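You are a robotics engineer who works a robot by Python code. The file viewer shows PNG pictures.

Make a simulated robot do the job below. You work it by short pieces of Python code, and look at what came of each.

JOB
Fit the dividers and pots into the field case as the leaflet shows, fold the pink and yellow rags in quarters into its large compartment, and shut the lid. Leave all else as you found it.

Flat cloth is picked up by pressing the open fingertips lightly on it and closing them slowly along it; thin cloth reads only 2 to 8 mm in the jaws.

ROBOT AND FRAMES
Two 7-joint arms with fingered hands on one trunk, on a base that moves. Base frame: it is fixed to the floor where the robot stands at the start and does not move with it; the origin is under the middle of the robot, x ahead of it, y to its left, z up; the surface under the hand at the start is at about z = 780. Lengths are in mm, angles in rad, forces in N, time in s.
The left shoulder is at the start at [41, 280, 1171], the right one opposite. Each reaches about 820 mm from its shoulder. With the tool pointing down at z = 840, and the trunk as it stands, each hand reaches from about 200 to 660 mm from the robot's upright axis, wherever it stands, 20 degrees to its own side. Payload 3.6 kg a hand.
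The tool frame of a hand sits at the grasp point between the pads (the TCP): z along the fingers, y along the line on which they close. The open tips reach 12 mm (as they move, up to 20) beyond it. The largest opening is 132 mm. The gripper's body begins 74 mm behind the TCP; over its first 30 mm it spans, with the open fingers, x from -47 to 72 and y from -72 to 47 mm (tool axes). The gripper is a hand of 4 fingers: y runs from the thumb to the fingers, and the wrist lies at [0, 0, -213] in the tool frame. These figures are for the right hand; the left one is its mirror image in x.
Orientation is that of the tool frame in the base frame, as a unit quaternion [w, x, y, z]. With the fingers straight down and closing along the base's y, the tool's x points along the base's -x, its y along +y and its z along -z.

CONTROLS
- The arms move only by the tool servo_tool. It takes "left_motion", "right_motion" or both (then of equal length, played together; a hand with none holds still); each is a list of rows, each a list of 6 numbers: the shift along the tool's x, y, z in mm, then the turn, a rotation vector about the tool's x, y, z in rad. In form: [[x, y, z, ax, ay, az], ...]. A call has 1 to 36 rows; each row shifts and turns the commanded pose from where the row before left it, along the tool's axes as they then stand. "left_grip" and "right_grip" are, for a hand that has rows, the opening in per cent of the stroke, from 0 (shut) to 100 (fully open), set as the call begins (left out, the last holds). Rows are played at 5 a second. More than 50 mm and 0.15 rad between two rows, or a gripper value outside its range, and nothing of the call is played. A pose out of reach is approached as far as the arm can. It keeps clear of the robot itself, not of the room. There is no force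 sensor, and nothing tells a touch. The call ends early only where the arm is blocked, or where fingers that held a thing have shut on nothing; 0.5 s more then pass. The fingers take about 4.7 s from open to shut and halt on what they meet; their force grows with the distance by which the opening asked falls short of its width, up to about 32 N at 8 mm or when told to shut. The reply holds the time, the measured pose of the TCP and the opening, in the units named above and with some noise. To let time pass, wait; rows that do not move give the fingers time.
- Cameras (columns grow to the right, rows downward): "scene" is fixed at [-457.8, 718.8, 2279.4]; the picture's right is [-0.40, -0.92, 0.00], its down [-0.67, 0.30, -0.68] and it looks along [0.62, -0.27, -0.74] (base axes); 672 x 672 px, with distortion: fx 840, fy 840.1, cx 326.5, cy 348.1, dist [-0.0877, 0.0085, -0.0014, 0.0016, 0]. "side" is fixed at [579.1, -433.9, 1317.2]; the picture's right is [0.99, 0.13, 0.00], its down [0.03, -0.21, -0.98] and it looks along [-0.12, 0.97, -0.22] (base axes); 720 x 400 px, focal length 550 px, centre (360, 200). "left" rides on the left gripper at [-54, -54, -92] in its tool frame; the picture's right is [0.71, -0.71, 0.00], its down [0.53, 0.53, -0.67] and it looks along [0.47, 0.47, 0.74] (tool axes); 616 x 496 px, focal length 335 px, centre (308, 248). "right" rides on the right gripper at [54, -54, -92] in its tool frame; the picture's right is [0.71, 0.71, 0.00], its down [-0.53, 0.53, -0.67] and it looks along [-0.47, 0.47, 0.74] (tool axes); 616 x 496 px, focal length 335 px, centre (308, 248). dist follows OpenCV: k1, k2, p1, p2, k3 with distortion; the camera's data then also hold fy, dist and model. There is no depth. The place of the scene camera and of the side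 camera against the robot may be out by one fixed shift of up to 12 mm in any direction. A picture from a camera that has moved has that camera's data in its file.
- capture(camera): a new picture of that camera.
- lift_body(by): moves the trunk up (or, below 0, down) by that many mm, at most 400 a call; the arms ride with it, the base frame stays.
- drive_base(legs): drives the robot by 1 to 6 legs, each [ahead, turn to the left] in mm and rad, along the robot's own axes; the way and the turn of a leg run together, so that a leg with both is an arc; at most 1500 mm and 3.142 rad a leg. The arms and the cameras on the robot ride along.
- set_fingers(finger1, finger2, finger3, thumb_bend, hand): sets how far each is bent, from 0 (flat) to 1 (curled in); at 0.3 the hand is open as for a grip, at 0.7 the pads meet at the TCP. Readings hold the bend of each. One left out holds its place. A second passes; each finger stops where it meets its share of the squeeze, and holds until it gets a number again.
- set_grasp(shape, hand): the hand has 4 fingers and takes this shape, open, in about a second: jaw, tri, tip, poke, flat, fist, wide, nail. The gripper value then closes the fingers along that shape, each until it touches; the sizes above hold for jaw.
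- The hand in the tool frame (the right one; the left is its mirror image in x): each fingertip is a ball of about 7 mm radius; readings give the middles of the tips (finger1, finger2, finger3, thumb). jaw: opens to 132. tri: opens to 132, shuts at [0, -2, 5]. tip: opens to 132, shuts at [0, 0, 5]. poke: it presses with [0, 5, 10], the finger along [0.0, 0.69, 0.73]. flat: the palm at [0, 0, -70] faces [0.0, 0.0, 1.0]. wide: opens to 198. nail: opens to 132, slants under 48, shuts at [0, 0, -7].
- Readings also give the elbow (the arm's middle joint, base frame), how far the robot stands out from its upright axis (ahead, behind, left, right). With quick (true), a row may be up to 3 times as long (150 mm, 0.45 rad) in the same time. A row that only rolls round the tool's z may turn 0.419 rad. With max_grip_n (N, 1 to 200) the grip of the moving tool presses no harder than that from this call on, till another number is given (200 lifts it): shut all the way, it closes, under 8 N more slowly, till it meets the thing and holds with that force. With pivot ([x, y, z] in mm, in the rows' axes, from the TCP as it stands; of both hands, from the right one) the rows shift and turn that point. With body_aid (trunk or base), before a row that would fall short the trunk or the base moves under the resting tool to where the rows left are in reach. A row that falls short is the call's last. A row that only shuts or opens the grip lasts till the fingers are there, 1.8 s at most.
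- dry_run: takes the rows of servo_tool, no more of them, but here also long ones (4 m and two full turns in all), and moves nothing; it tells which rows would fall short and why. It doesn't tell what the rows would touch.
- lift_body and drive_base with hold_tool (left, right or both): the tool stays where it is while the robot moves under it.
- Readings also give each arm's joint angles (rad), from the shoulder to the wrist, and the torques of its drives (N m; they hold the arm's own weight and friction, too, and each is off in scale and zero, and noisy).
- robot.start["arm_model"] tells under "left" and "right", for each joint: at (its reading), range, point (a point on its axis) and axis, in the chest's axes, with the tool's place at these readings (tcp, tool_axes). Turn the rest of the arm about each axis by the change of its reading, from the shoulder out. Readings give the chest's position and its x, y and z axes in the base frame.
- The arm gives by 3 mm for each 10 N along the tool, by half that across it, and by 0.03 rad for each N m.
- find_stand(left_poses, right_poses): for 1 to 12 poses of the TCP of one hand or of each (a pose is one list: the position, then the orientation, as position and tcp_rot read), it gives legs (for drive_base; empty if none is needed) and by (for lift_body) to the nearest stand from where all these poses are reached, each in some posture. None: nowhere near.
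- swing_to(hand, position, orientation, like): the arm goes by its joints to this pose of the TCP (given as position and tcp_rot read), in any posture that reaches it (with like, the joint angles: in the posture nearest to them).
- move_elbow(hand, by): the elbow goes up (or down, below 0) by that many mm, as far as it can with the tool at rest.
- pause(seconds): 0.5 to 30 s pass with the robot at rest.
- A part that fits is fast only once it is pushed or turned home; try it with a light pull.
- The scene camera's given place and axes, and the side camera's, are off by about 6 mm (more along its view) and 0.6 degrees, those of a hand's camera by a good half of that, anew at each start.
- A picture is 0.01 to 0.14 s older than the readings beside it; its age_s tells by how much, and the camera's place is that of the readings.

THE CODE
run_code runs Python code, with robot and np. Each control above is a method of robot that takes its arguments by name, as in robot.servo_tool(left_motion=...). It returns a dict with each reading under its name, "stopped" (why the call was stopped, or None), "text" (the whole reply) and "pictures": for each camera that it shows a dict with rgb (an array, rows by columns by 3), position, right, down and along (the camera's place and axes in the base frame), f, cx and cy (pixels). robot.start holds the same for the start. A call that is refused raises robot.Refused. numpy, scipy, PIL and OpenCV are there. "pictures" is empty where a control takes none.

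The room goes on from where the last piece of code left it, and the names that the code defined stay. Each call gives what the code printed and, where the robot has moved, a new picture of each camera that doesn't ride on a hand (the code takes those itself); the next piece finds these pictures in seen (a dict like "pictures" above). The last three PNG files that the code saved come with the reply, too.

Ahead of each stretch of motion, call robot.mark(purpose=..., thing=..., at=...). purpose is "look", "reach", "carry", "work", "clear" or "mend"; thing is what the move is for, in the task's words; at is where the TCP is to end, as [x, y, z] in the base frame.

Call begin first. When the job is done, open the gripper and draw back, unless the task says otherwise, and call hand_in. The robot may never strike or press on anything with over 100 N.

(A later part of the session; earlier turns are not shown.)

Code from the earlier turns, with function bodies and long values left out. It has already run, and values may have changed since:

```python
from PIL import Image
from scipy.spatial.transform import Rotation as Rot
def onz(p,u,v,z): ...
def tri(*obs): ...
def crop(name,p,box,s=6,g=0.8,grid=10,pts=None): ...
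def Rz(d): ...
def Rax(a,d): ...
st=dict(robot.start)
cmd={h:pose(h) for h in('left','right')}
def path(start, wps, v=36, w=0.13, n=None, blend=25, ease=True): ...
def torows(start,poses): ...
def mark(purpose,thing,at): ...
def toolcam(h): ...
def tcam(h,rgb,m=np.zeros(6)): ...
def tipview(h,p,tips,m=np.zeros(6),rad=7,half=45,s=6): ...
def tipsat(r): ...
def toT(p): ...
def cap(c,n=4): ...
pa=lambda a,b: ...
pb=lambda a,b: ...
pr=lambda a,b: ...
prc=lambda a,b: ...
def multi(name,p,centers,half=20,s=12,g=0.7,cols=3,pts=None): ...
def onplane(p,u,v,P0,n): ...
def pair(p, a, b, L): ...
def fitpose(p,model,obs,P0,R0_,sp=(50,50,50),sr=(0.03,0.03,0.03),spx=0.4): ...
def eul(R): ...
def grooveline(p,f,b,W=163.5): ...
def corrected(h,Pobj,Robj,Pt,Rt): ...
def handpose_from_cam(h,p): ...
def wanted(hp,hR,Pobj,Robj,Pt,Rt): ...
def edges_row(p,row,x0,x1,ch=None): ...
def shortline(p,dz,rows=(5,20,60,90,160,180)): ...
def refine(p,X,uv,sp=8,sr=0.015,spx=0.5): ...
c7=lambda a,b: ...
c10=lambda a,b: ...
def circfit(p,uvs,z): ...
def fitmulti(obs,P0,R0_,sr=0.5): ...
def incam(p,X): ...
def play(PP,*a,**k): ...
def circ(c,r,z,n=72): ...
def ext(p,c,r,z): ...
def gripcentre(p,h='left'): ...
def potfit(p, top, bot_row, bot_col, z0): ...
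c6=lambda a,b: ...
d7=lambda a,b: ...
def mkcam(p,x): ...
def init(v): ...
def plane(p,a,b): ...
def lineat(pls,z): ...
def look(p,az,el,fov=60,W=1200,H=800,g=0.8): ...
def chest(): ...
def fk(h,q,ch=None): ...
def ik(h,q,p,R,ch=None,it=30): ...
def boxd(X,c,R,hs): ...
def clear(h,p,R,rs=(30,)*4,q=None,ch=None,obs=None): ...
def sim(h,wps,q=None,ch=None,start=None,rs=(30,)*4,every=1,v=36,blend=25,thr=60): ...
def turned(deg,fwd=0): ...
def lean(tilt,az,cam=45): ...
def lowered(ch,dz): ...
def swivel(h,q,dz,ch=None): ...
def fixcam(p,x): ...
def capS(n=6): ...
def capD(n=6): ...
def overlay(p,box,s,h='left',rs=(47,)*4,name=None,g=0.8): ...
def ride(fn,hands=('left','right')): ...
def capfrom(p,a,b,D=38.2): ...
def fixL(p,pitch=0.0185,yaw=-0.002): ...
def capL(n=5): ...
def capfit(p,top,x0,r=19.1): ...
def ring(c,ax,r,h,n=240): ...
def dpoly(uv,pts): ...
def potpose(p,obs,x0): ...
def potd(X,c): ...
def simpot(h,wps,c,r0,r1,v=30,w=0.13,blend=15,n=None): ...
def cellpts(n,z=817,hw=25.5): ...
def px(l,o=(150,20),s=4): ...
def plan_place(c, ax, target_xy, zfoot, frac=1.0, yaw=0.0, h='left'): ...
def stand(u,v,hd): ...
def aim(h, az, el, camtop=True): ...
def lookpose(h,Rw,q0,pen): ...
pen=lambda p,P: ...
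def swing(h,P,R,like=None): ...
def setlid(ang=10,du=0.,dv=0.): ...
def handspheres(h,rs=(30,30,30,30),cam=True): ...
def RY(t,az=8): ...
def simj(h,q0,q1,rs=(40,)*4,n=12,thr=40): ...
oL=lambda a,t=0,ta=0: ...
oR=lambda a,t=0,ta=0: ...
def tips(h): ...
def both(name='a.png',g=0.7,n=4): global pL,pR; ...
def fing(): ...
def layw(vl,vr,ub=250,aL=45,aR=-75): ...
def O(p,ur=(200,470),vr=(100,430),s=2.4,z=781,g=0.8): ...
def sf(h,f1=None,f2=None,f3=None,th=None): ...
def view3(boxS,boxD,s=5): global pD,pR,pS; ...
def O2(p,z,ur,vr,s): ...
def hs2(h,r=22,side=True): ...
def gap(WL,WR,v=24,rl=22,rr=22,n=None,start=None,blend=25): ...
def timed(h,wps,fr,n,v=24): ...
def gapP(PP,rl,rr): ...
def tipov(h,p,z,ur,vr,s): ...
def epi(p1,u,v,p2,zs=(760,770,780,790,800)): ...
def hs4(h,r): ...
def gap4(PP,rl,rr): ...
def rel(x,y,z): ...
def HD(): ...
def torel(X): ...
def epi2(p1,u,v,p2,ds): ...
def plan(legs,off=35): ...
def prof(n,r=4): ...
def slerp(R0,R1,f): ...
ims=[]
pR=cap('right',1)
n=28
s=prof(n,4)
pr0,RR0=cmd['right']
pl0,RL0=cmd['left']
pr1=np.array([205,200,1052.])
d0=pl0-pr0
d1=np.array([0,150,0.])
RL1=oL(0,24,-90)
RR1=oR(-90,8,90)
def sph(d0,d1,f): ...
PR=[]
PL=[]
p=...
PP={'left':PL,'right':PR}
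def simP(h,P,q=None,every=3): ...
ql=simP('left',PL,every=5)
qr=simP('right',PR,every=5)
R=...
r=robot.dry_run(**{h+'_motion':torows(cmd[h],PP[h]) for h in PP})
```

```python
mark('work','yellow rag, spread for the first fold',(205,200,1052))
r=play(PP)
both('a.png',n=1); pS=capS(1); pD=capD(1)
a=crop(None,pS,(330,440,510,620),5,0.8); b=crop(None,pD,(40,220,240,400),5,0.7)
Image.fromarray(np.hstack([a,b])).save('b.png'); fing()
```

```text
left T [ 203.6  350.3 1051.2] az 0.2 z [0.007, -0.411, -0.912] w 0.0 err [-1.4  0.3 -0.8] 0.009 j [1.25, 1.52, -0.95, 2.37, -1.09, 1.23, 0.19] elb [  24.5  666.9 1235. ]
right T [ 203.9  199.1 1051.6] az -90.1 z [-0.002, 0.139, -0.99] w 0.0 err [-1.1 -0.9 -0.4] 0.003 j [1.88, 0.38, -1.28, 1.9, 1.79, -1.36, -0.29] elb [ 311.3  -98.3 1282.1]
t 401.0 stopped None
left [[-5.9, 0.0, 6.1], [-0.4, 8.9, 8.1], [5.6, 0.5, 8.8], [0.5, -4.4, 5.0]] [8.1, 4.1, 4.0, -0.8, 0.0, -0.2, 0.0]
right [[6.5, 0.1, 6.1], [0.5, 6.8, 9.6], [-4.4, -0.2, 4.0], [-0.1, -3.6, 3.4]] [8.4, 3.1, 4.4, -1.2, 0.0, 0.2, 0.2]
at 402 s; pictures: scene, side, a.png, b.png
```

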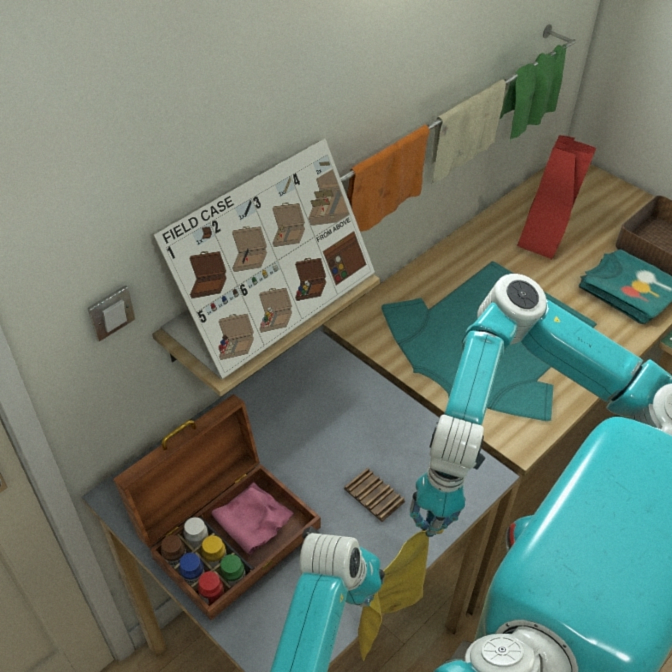

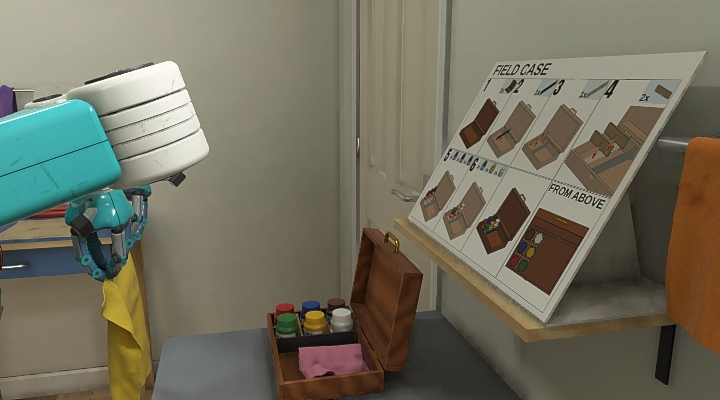

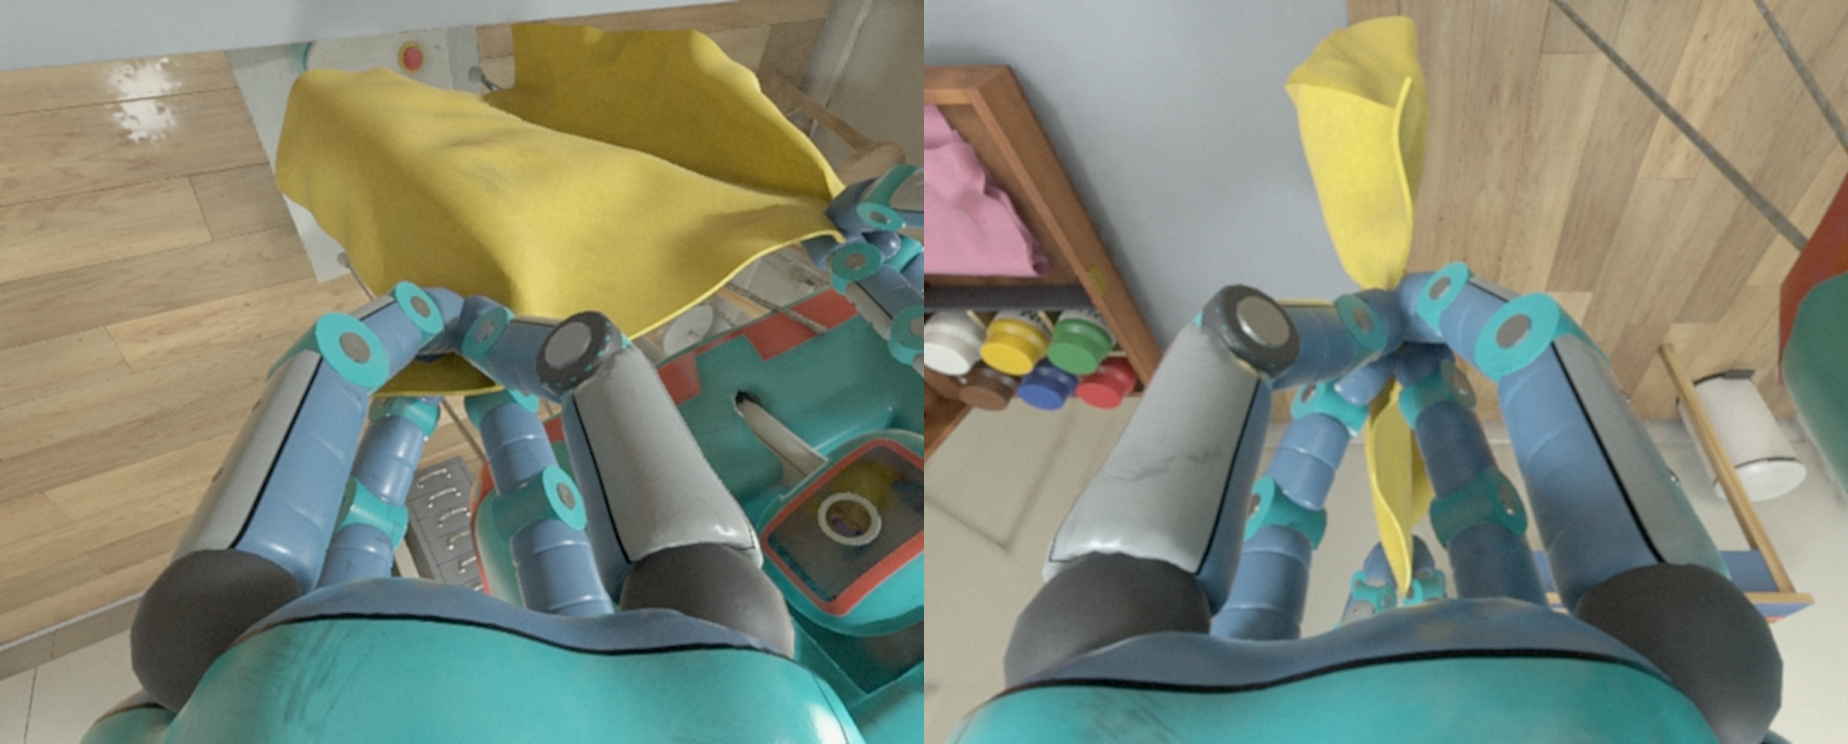

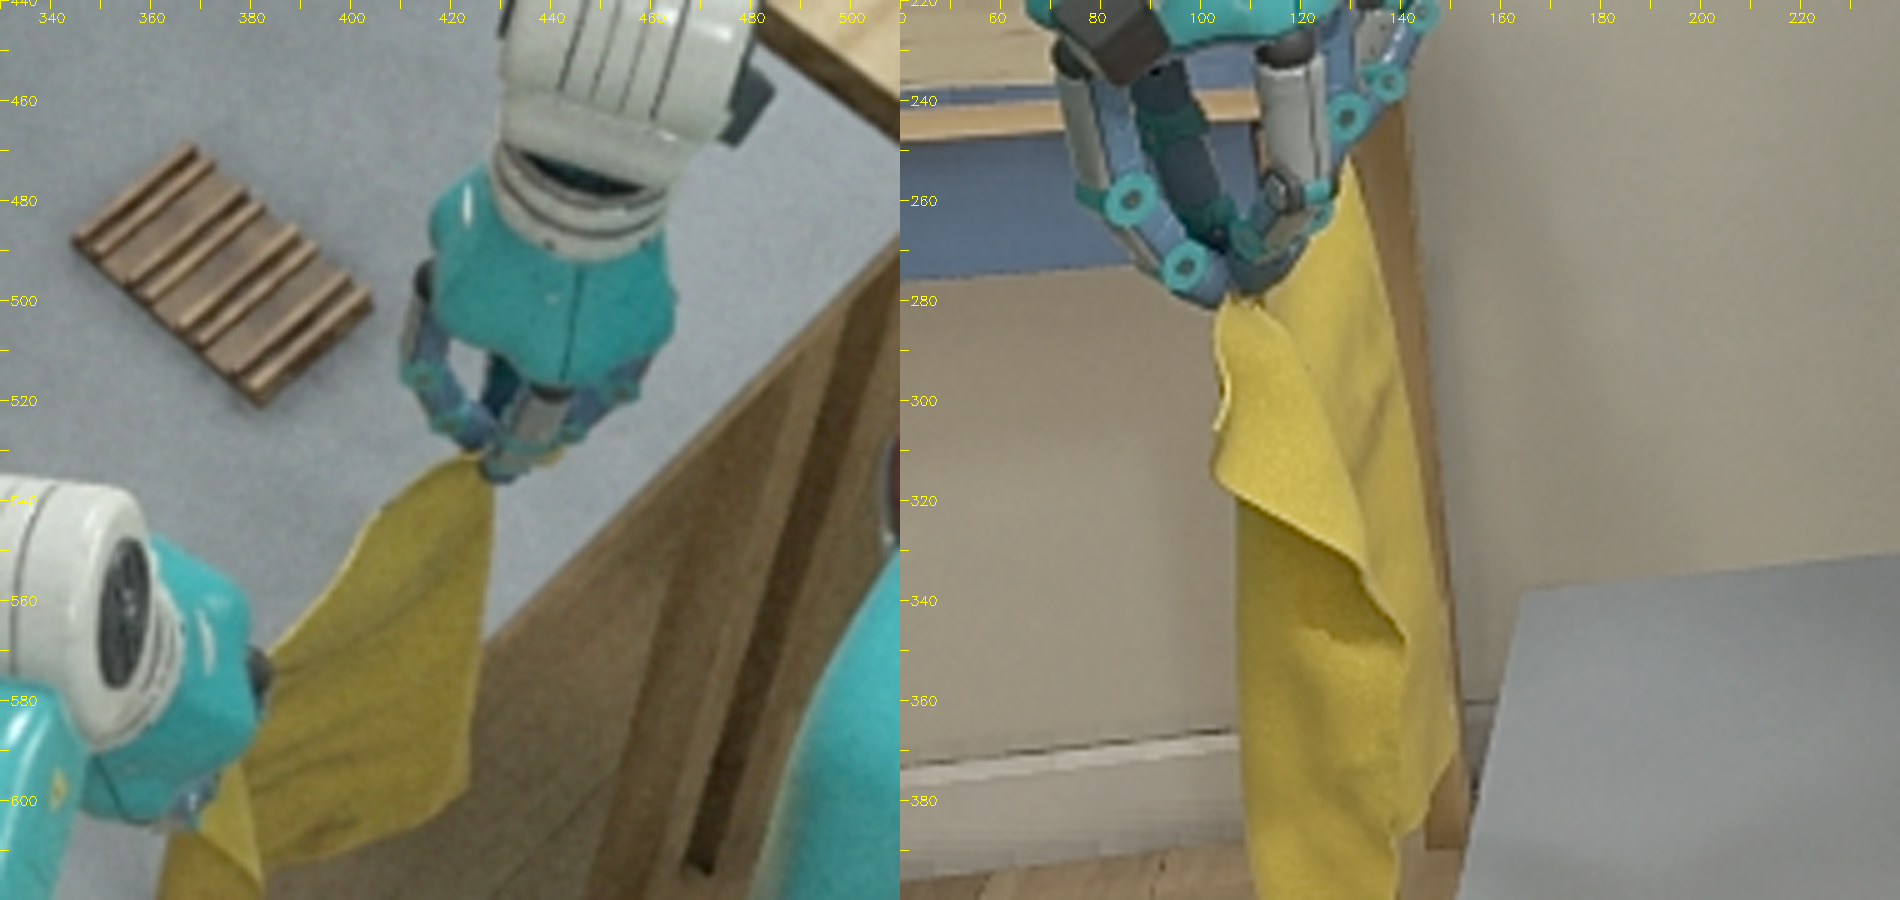

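```python
pL=capL(3); pR=cap('right',3); pS=capS(3); pD=capD(3)
crop('a.png',pL,(160,0,600,280),4,0.7)
crop('b.png',pR,(220,0,400,210),5,0.9)
crop('c.png',pS,(340,515,460,672),7,0.7)
```

```text
at 404 s; pictures: a.png, b.png, c.png
```

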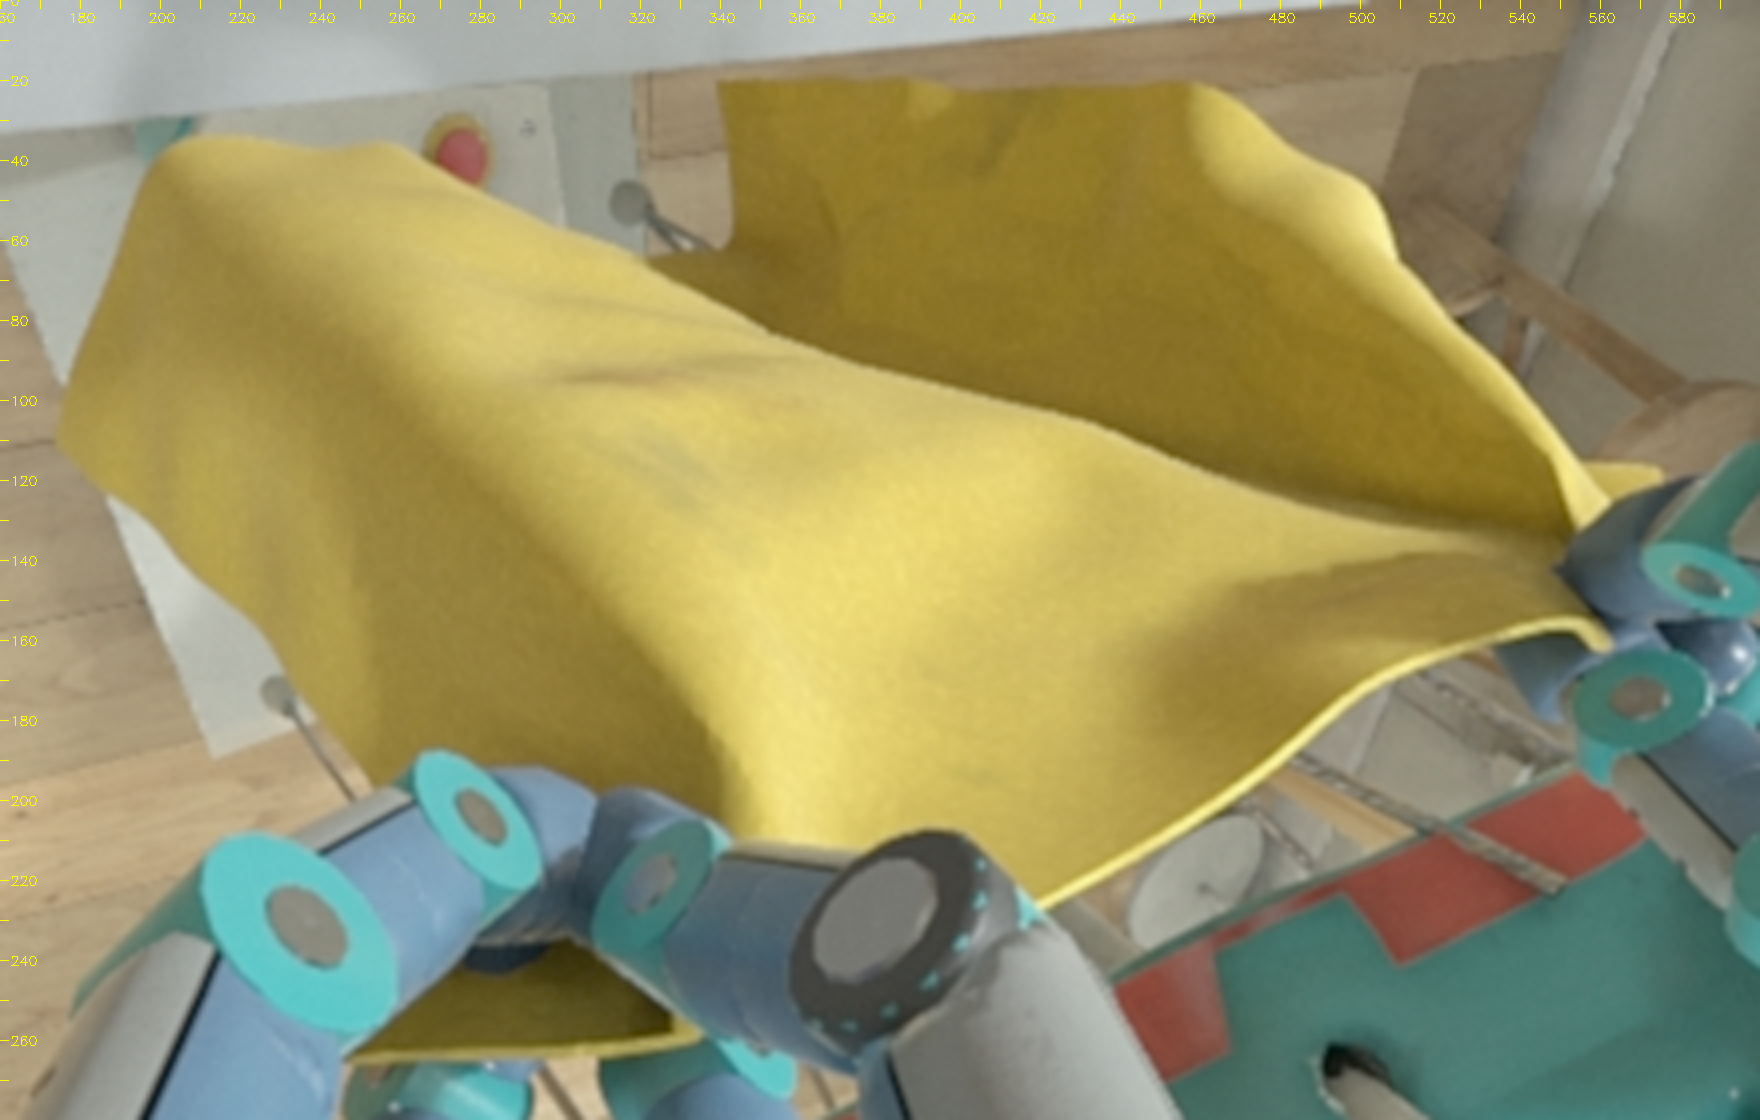

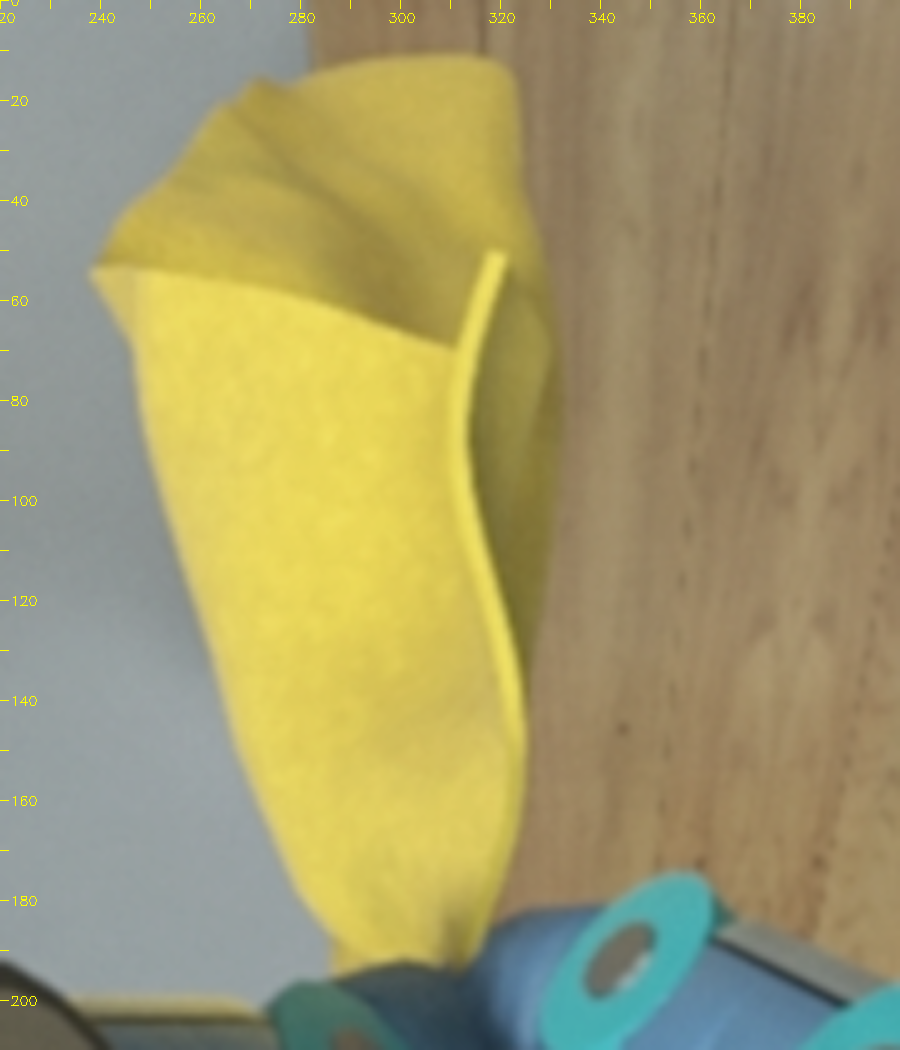

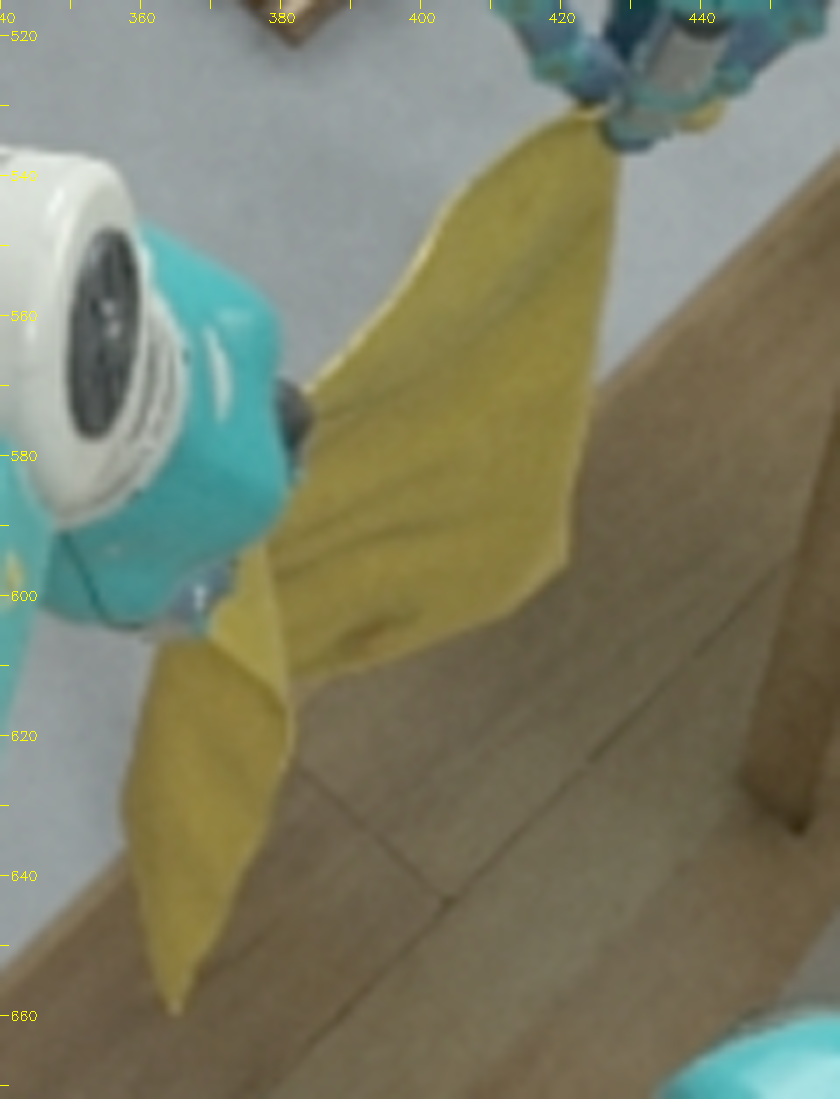

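```python
print('K4',tri((pL,340,20),(pR,272,15)))
print('fold bottom',tri((pL,342,62),(pR,320,13)),tri((pS,421,595),(pR,321,13)))
print('K34 bend',tri((pL,460,21),(pR,238,54)))
print('K2',tri((pL,174,109),(pS,365,660)))
print('bulge',tri((pL,207,35),(pS,357,629)))
print('K3',tri((pR,319,50),(pS,443,531)),tri((pR,319,50),(pL,575,117)))
for uv in [(555,155),(500,172),(460,205),(421,227)]:
    print(uv,[onplane(pL,*uv,(u,0,0),(1,0,0)).round().tolist() for u in (200,208,215)])
print('K1',onplane(pL,247,265,(204,0,0),(1,0,0)))
print(tips('left').round(),tips('right').round())
```

```text
K4 (array([236.6, 201.7, 793.6]), [1.9, 1.9])
fold bottom (array([198.1, 198.9, 796.6]), [4.6, 4.6]) (array([195.8, 200.1, 801.4]), [3.1, 3.1])
K34 bend (array([246.7, 183.6, 928.7]), [3.6, 3.6])
K2 (array([182. , 371.6, 807.4]), [0.1, 0.1])
bulge (array([235.5, 333.3, 797.4]), [3.1, 3.1])
K3 (array([201.7, 162.2, 989. ]), [2.1, 2.1]) (array([ 203.9,  152.4, 1011.6]), [3.6, 3.6])
(555, 155) [[200.0, 194.0, 1033.0], [208.0, 214.0, 1044.0], [215.0, 230.0, 1053.0]]
(500, 172) [[200.0, 237.0, 1035.0], [208.0, 252.0, 1045.0], [215.0, 265.0, 1054.0]]
(460, 205) [[200.0, 277.0, 1050.0], [208.0, 288.0, 1059.0], [215.0, 298.0, 1066.0]]
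(421, 227) [[200.0, 303.0, 1056.0], [208.0, 312.0, 1064.0], [215.0, 319.0, 1071.0]]
K1 [ 204.   373.4 1053.6]
[[ 208.  352. 1044.]
 [ 198.  353. 1041.]
 [ 199.  343. 1045.]
 [ 206.  345. 1048.]] [[ 199.  195. 1045.]
 [ 199.  205. 1043.]
 [ 207.  203. 1048.]
 [ 206.  197. 1048.]]
at 404 s; pictures: none, as the robot has not moved
```

```python
RLh=cmd['left'][1]; RRh=cmd['right'][1]
def lean(R,a): return Rax([0,-1,0],a)@R   # a>0: fingers point away from the robot
wr=[((178,180,1036),0),((176,166,905),0),((268,220,893),0),((402,232,884),0)]
wl=[((178,330,1031),-12),((176,316,897),-14),((268,370,885),-8),((402,382,876),0)]
n=27
PRd=path(cmd['right'],[(p,lean(RRh,a)) for p,a in wr],v=24,w=10,n=n,blend=22)
PLd=path(cmd['left'],[(p,lean(RLh,a)) for p,a in wl],v=24,w=10,n=n,blend=22)
PP={'left':PLd,'right':PRd}
print([round(float(np.linalg.norm(a[0]-b[0])),1) for a,b in zip(PLd,PRd)])
gap4(PP,7,7)
ql=simP('left',PLd,every=3); qr=simP('right',PRd,every=6)
r=robot.dry_run(**{h+'_motion':torows(cmd[h],PP[h]) for h in PP}); print(r['text'])
print(np.abs(np.array(torows(cmd['left'],PLd))).max(0))
```

```text
[150.2, 150.4, 150.4, 150.3, 150.3, 150.3, 150.3, 150.4, 150.4, 150.3, 149.6, 149.0, 148.7, 148.8, 148.9, 149.0, 149.2, 149.6, 150.0, 150.1, 150.1, 150.1, 150.1, 150.2, 150.2, 150.2, 150.2]
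[96, 97, 97, 97, 97, 97, 97, 97, 97, 97, 96, 95, 95, 95, 95, 95, 95, 95, 96, 96, 96, 96, 96, 96, 96, 96, 96]
l 0 [ 200.  346. 1048.] elb [  35.  665. 1231.] [1.26, 1.48, -0.97, 2.36, -1.08, 1.25, 0.21] e0.000 {}
l 3 [ 178.  329. 1015.] elb [  61.  658. 1209.] [1.22, 1.38, -1.05, 2.35, -1.08, 1.27, 0.29] e0.000 {}
l 6 [177. 323. 968.] elb [  70.  655. 1184.] [1.14, 1.32, -1.13, 2.35, -1.22, 1.21, 0.29] e0.000 {}
l 9 [176. 318. 920.] elb [  77.  651. 1156.] [1.06, 1.25, -1.2, 2.31, -1.35, 1.15, 0.29] e0.000 {}
l 12 [198. 329. 894.] elb [  80.  649. 1143.] [1.03, 1.22, -1.23, 2.22, -1.39, 1.14, 0.2] e0.000 {}
l 15 [239. 353. 889.] elb [  81.  648. 1143.] [1.03, 1.22, -1.21, 2.08, -1.36, 1.15, 0.05] e0.000 {}
l 18 [282. 371. 884.] elb [  92.  642. 1138.] [1.04, 1.18, -1.2, 1.92, -1.34, 1.17, -0.07] e0.000 {}
l 21 [330. 376. 881.] elb [ 113.  627. 1131.] [1.07, 1.09, -1.19, 1.75, -1.34, 1.19, -0.16] e0.000 {}
l 24 [378. 380. 878.] elb [ 136.  608. 1124.] [1.11, 1.0, -1.19, 1.56, -1.35, 1.2, -0.26] e0.000 {}
l 26 [402. 382. 876.] elb [ 147.  597. 1120.] [1.12, 0.95, -1.18, 1.46, -1.35, 1.2, -0.32] e0.000 {}
r 0 [ 199.  196. 1049.] elb [ 312.  -99. 1281.] [1.88, 0.39, -1.28, 1.92, 1.78, -1.35, -0.28] e0.000 {}
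r 6 [177. 173. 971.] elb [ 322. -100. 1244.] [1.78, 0.36, -1.43, 2.08, 1.58, -1.24, -0.12] e0.000 {}
r 12 [200. 180. 902.] elb [ 325.  -95. 1200.] [1.67, 0.31, -1.57, 1.98, 1.44, -1.15, -0.18] e0.000 {}
r 18 [284. 221. 892.] elb [ 322.  -84. 1184.] [1.63, 0.25, -1.56, 1.61, 1.55, -1.15, -0.53] e0.000 {}
r 24 [378. 230. 886.] elb [ 319.  -74. 1166.] [1.59, 0.21, -1.53, 1.22, 1.64, -1.18, -0.9] e0.000 {}
r 26 [402. 232. 884.] elb [ 315.  -66. 1161.] [1.58, 0.17, -1.52, 1.09, 1.67, -1.2, -1.0] e0.000 {}
every row is in reach
left fingertips at the last pose, as now bent (base frame): [[250.0, 499.0, 870.0], [240.0, 497.0, 867.0], [246.0, 488.0, 870.0], [251.0, 493.0, 873.0]]
right fingertips at the last pose, as now bent (base frame): [[295.0, 348.0, 877.0], [292.0, 358.0, 875.0], [300.0, 358.0, 880.0], [302.0, 352.0, 880.0]]
[14.8 10.6 15.   0.1  0.1  0. ]
at 404 s; pictures: scene, side
```

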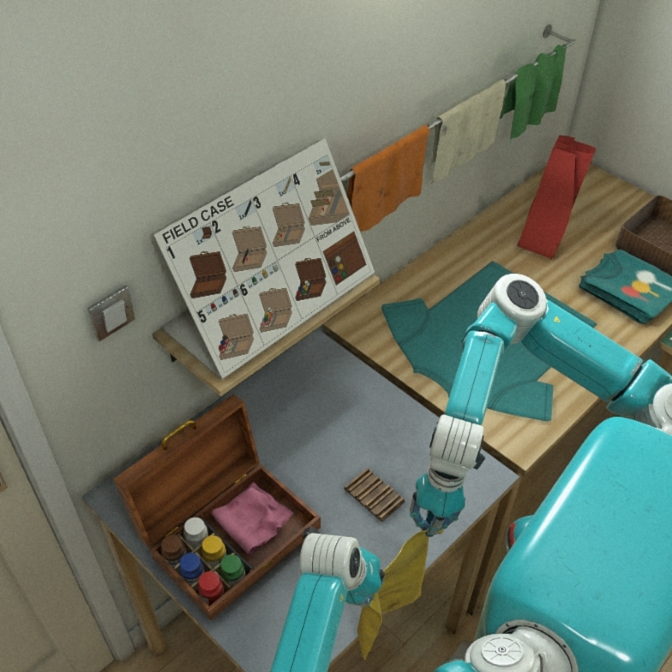

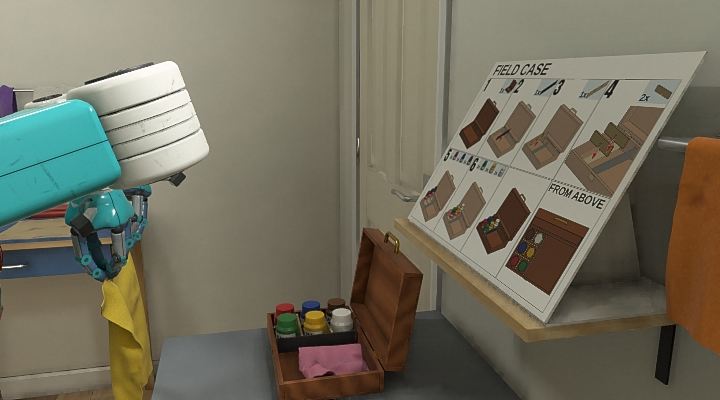

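```python
wr=[((176,182,1051),0),((176,166,905),0),((272,222,893),0),((300,225,891),0)]
wl=[((176,332,1047),-12),((176,316,897),-14),((272,372,885),-8),((300,375,883),-6)]
n=22
PRd=path(cmd['right'],[(p,lean(RRh,a)) for p,a in wr],v=24,w=10,n=n,blend=20)
PLd=path(cmd['left'],[(p,lean(RLh,a)) for p,a in wl],v=24,w=10,n=n,blend=20)
PP={'left':PLd,'right':PRd}
print([round(float(np.linalg.norm(a[0]-b[0])),1) for a,b in zip(PLd,PRd)],np.abs(np.array(torows(cmd['left'],PLd))).max(0).round(2).tolist())
mark('work','yellow rag, first fold',(402,232,884))
r=play(PP)
both('a.png',n=2); pS=capS(2); pD=capD(2)
a=crop(None,pS,(300,470,480,650),5,0.8); b=crop(None,pD,(100,220,300,400),5,0.7)
Image.fromarray(np.hstack([a,b])).save('b.png'); fing()
```

```text
[150.0, 149.9, 150.0, 150.1, 150.1, 150.1, 150.1, 150.2, 150.2, 150.2, 150.3, 150.0, 149.7, 149.6, 149.7, 149.7, 149.8, 149.9, 150.0, 150.1, 150.2, 150.2] [14.24, 9.04, 14.49, 0.06, 0.06, 0.04]
left T [299.5 375.1 883. ] az -0.1 z [-0.092, -0.408, -0.908] w 0.0 err [-0.5  0.1 -0. ] 0.005 j [1.06, 1.16, -1.2, 1.87, -1.34, 1.17, -0.11] elb [  96.9  638.2 1138.8]
right T [298.8 223.1 890.3] az -90.2 z [-0.003, 0.136, -0.991] w 0.0 err [-1.2 -1.9 -0.7] 0.005 j [1.62, 0.25, -1.55, 1.56, 1.56, -1.16, -0.58] elb [ 322.7  -84.4 1181.1]
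t 408.5 stopped None
left [[-5.9, 0.0, 6.1], [-0.4, 8.9, 8.1], [5.6, 0.5, 8.8], [0.5, -4.4, 5.0]] [11.2, 6.0, 5.0, 1.3, 0.1, -0.3, 0.0]
right [[6.5, 0.1, 6.1], [0.5, 6.8, 9.6], [-4.4, -0.2, 4.0], [0.3, -2.6, 2.7]] [9.7, 3.2, 4.6, 0.2, 0.0, 0.2, 0.2]
at 410 s; pictures: scene, side, a.png, b.png
```

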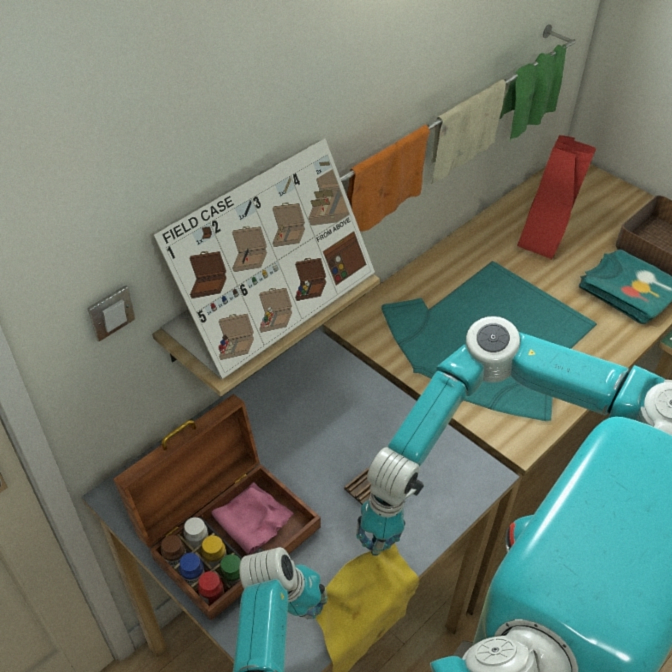

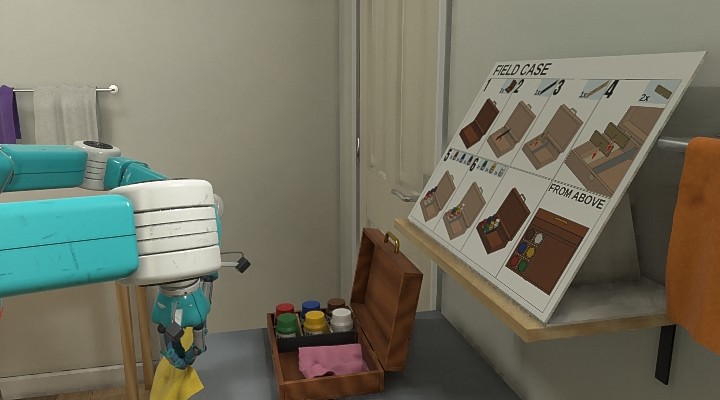

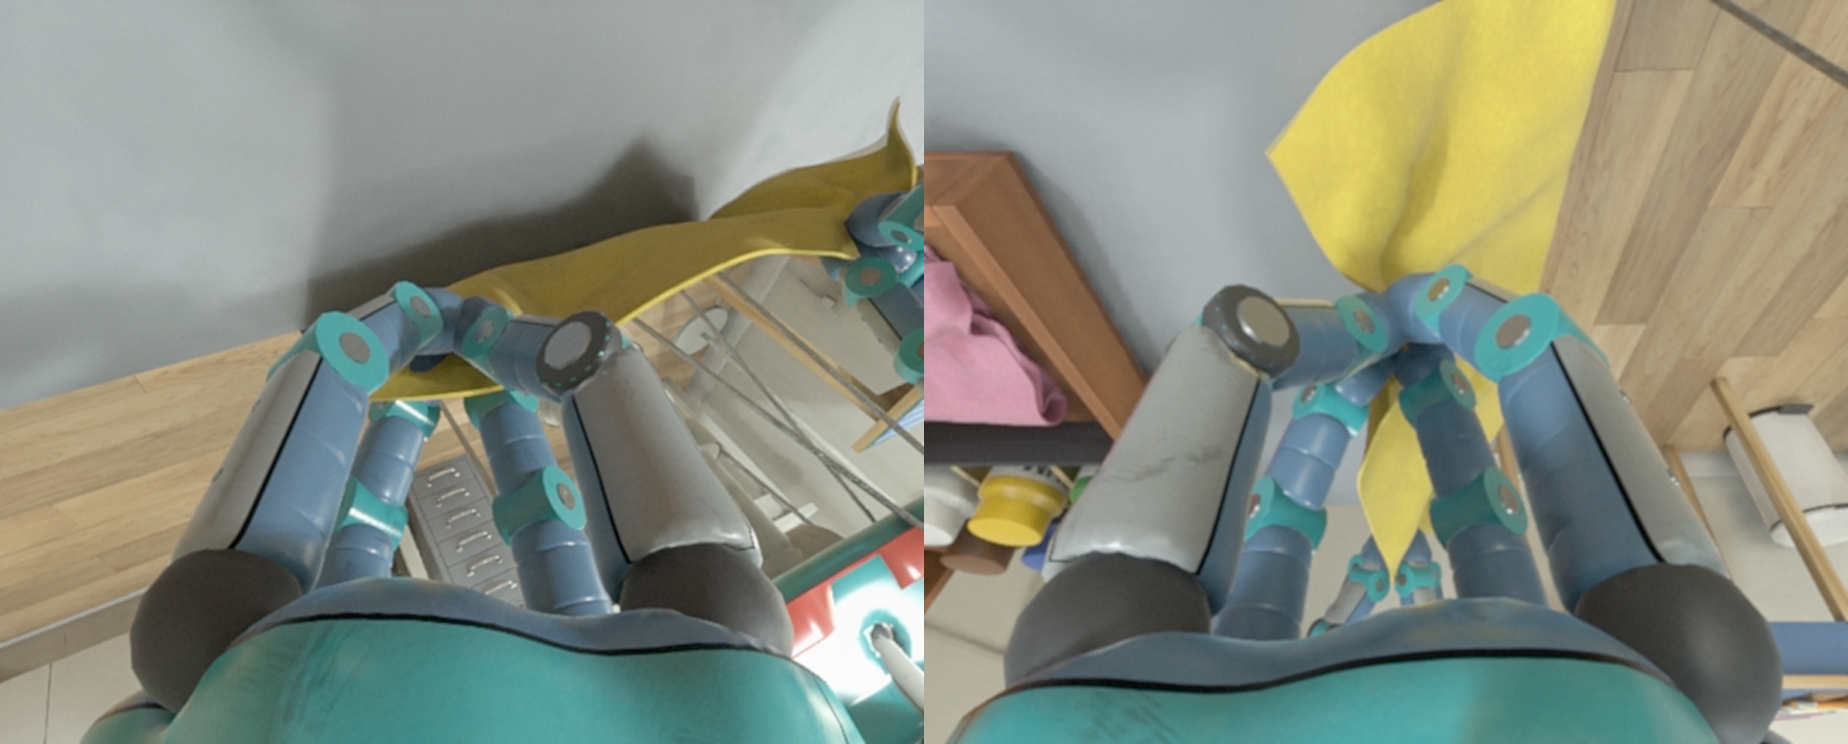

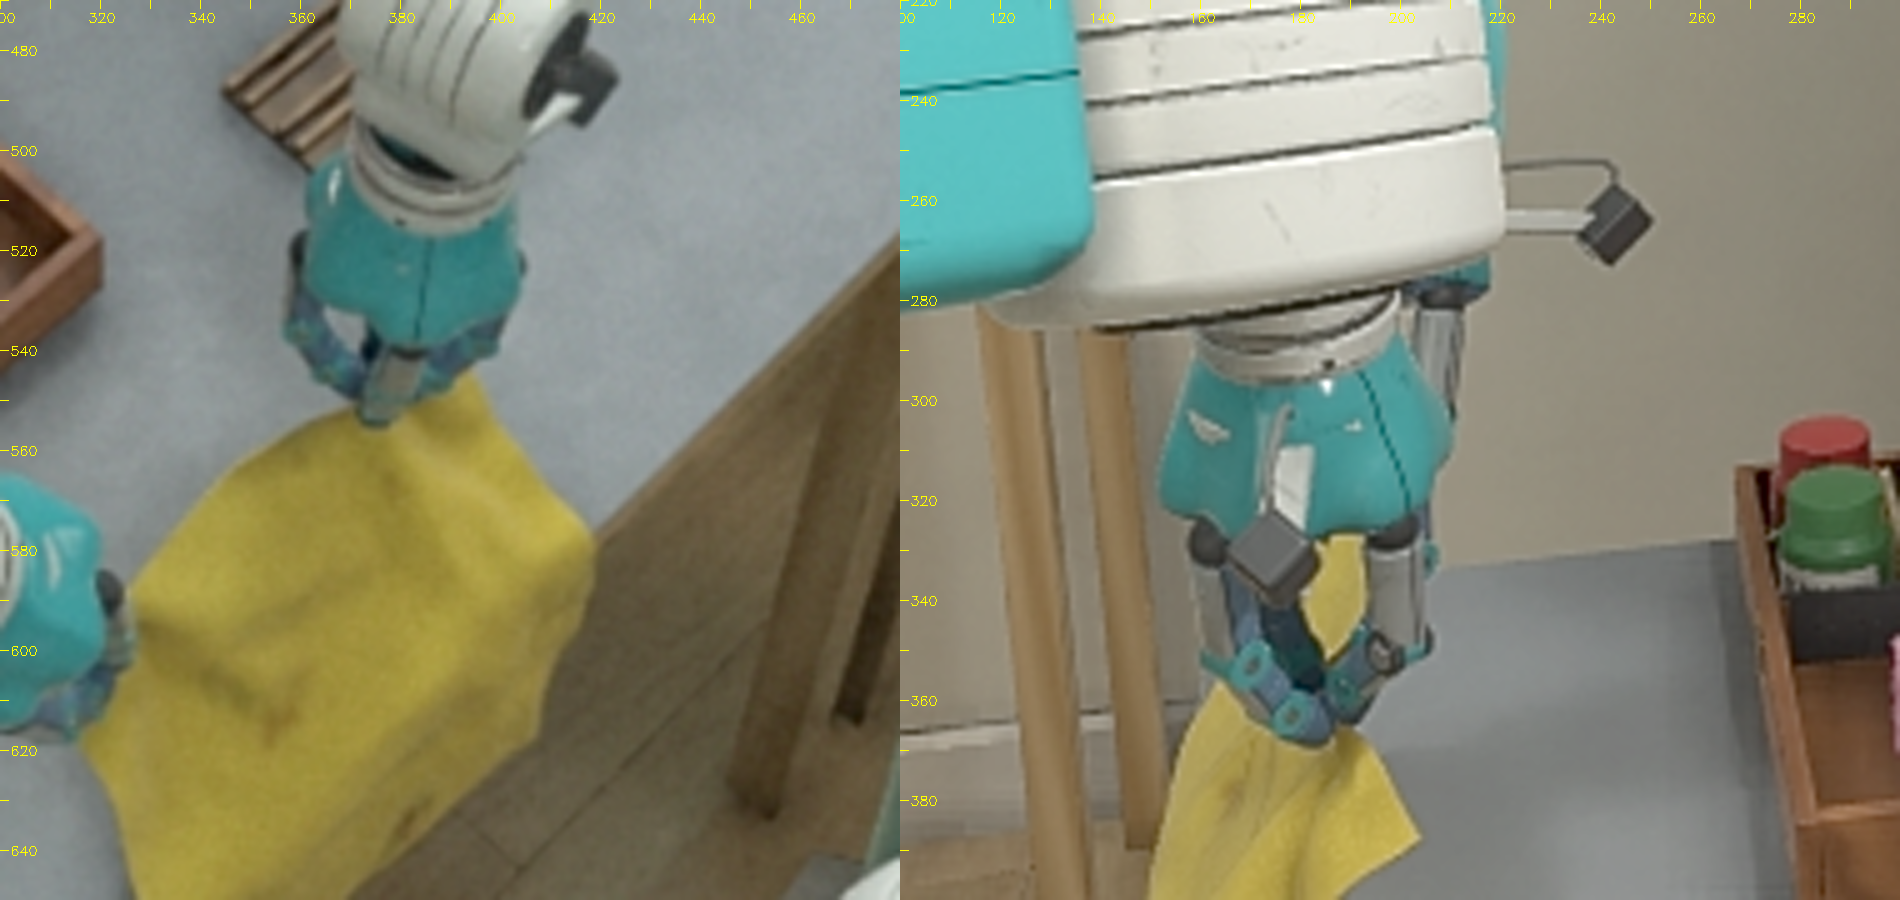

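```python
print(onz(pS,419,580,780),onz(pS,333,668,780),tri((pR,229,103),(pD,204,388)))
n=7
PRd=path(cmd['right'],[((410,229,884),RRh)],v=24,w=10,n=n)
PLd=path(cmd['left'],[((410,379,878),RLh)],v=24,w=10,n=n)
r=play({'left':PLd,'right':PRd})
both('a.png',n=2); pS=capS(4); pD=capD(2)
a=crop(None,pS,(260,470,440,660),5,0.8); b=O(pS,(180,480),(100,440),3.0)
H=min(len(a),len(b)); Image.fromarray(np.hstack([a[:H],b[:H]])).save('b.png'); fing()
```

```text
[228.4 171.1 780. ] [218.8 415.7 780. ] (array([327.3, 193.6, 853. ]), [0.1, 0.1])
left T [409.6 378.7 878.4] az -0.1 z [0.007, -0.405, -0.914] w 0.0 err [-0.4 -0.3  0.4] 0.009 j [1.15, 0.94, -1.2, 1.44, -1.34, 1.2, -0.32] elb [ 152.3  593.5 1124. ]
right T [408.9 226.8 883.7] az -90.2 z [0.001, 0.137, -0.991] w 0.0 err [-1.1 -2.2 -0.3] 0.005 j [1.58, 0.19, -1.51, 1.09, 1.67, -1.2, -1.02] elb [ 316.3  -69.4 1161. ]
t 414.2 stopped None
left [[-5.9, 0.0, 6.1], [-0.4, 8.9, 8.1], [5.6, 0.5, 8.8], [0.5, -4.4, 5.0]] [13.5, 6.4, 4.6, 1.1, 0.1, -0.3, 0.1]
right [[6.7, -0.2, 5.4], [0.5, 6.8, 9.6], [-4.4, -0.2, 4.0], [0.3, -2.6, 2.7]] [10.6, 2.5, 4.0, -0.5, 0.0, 0.2, 0.1]
at 415 s; pictures: scene, side, a.png, b.png
```

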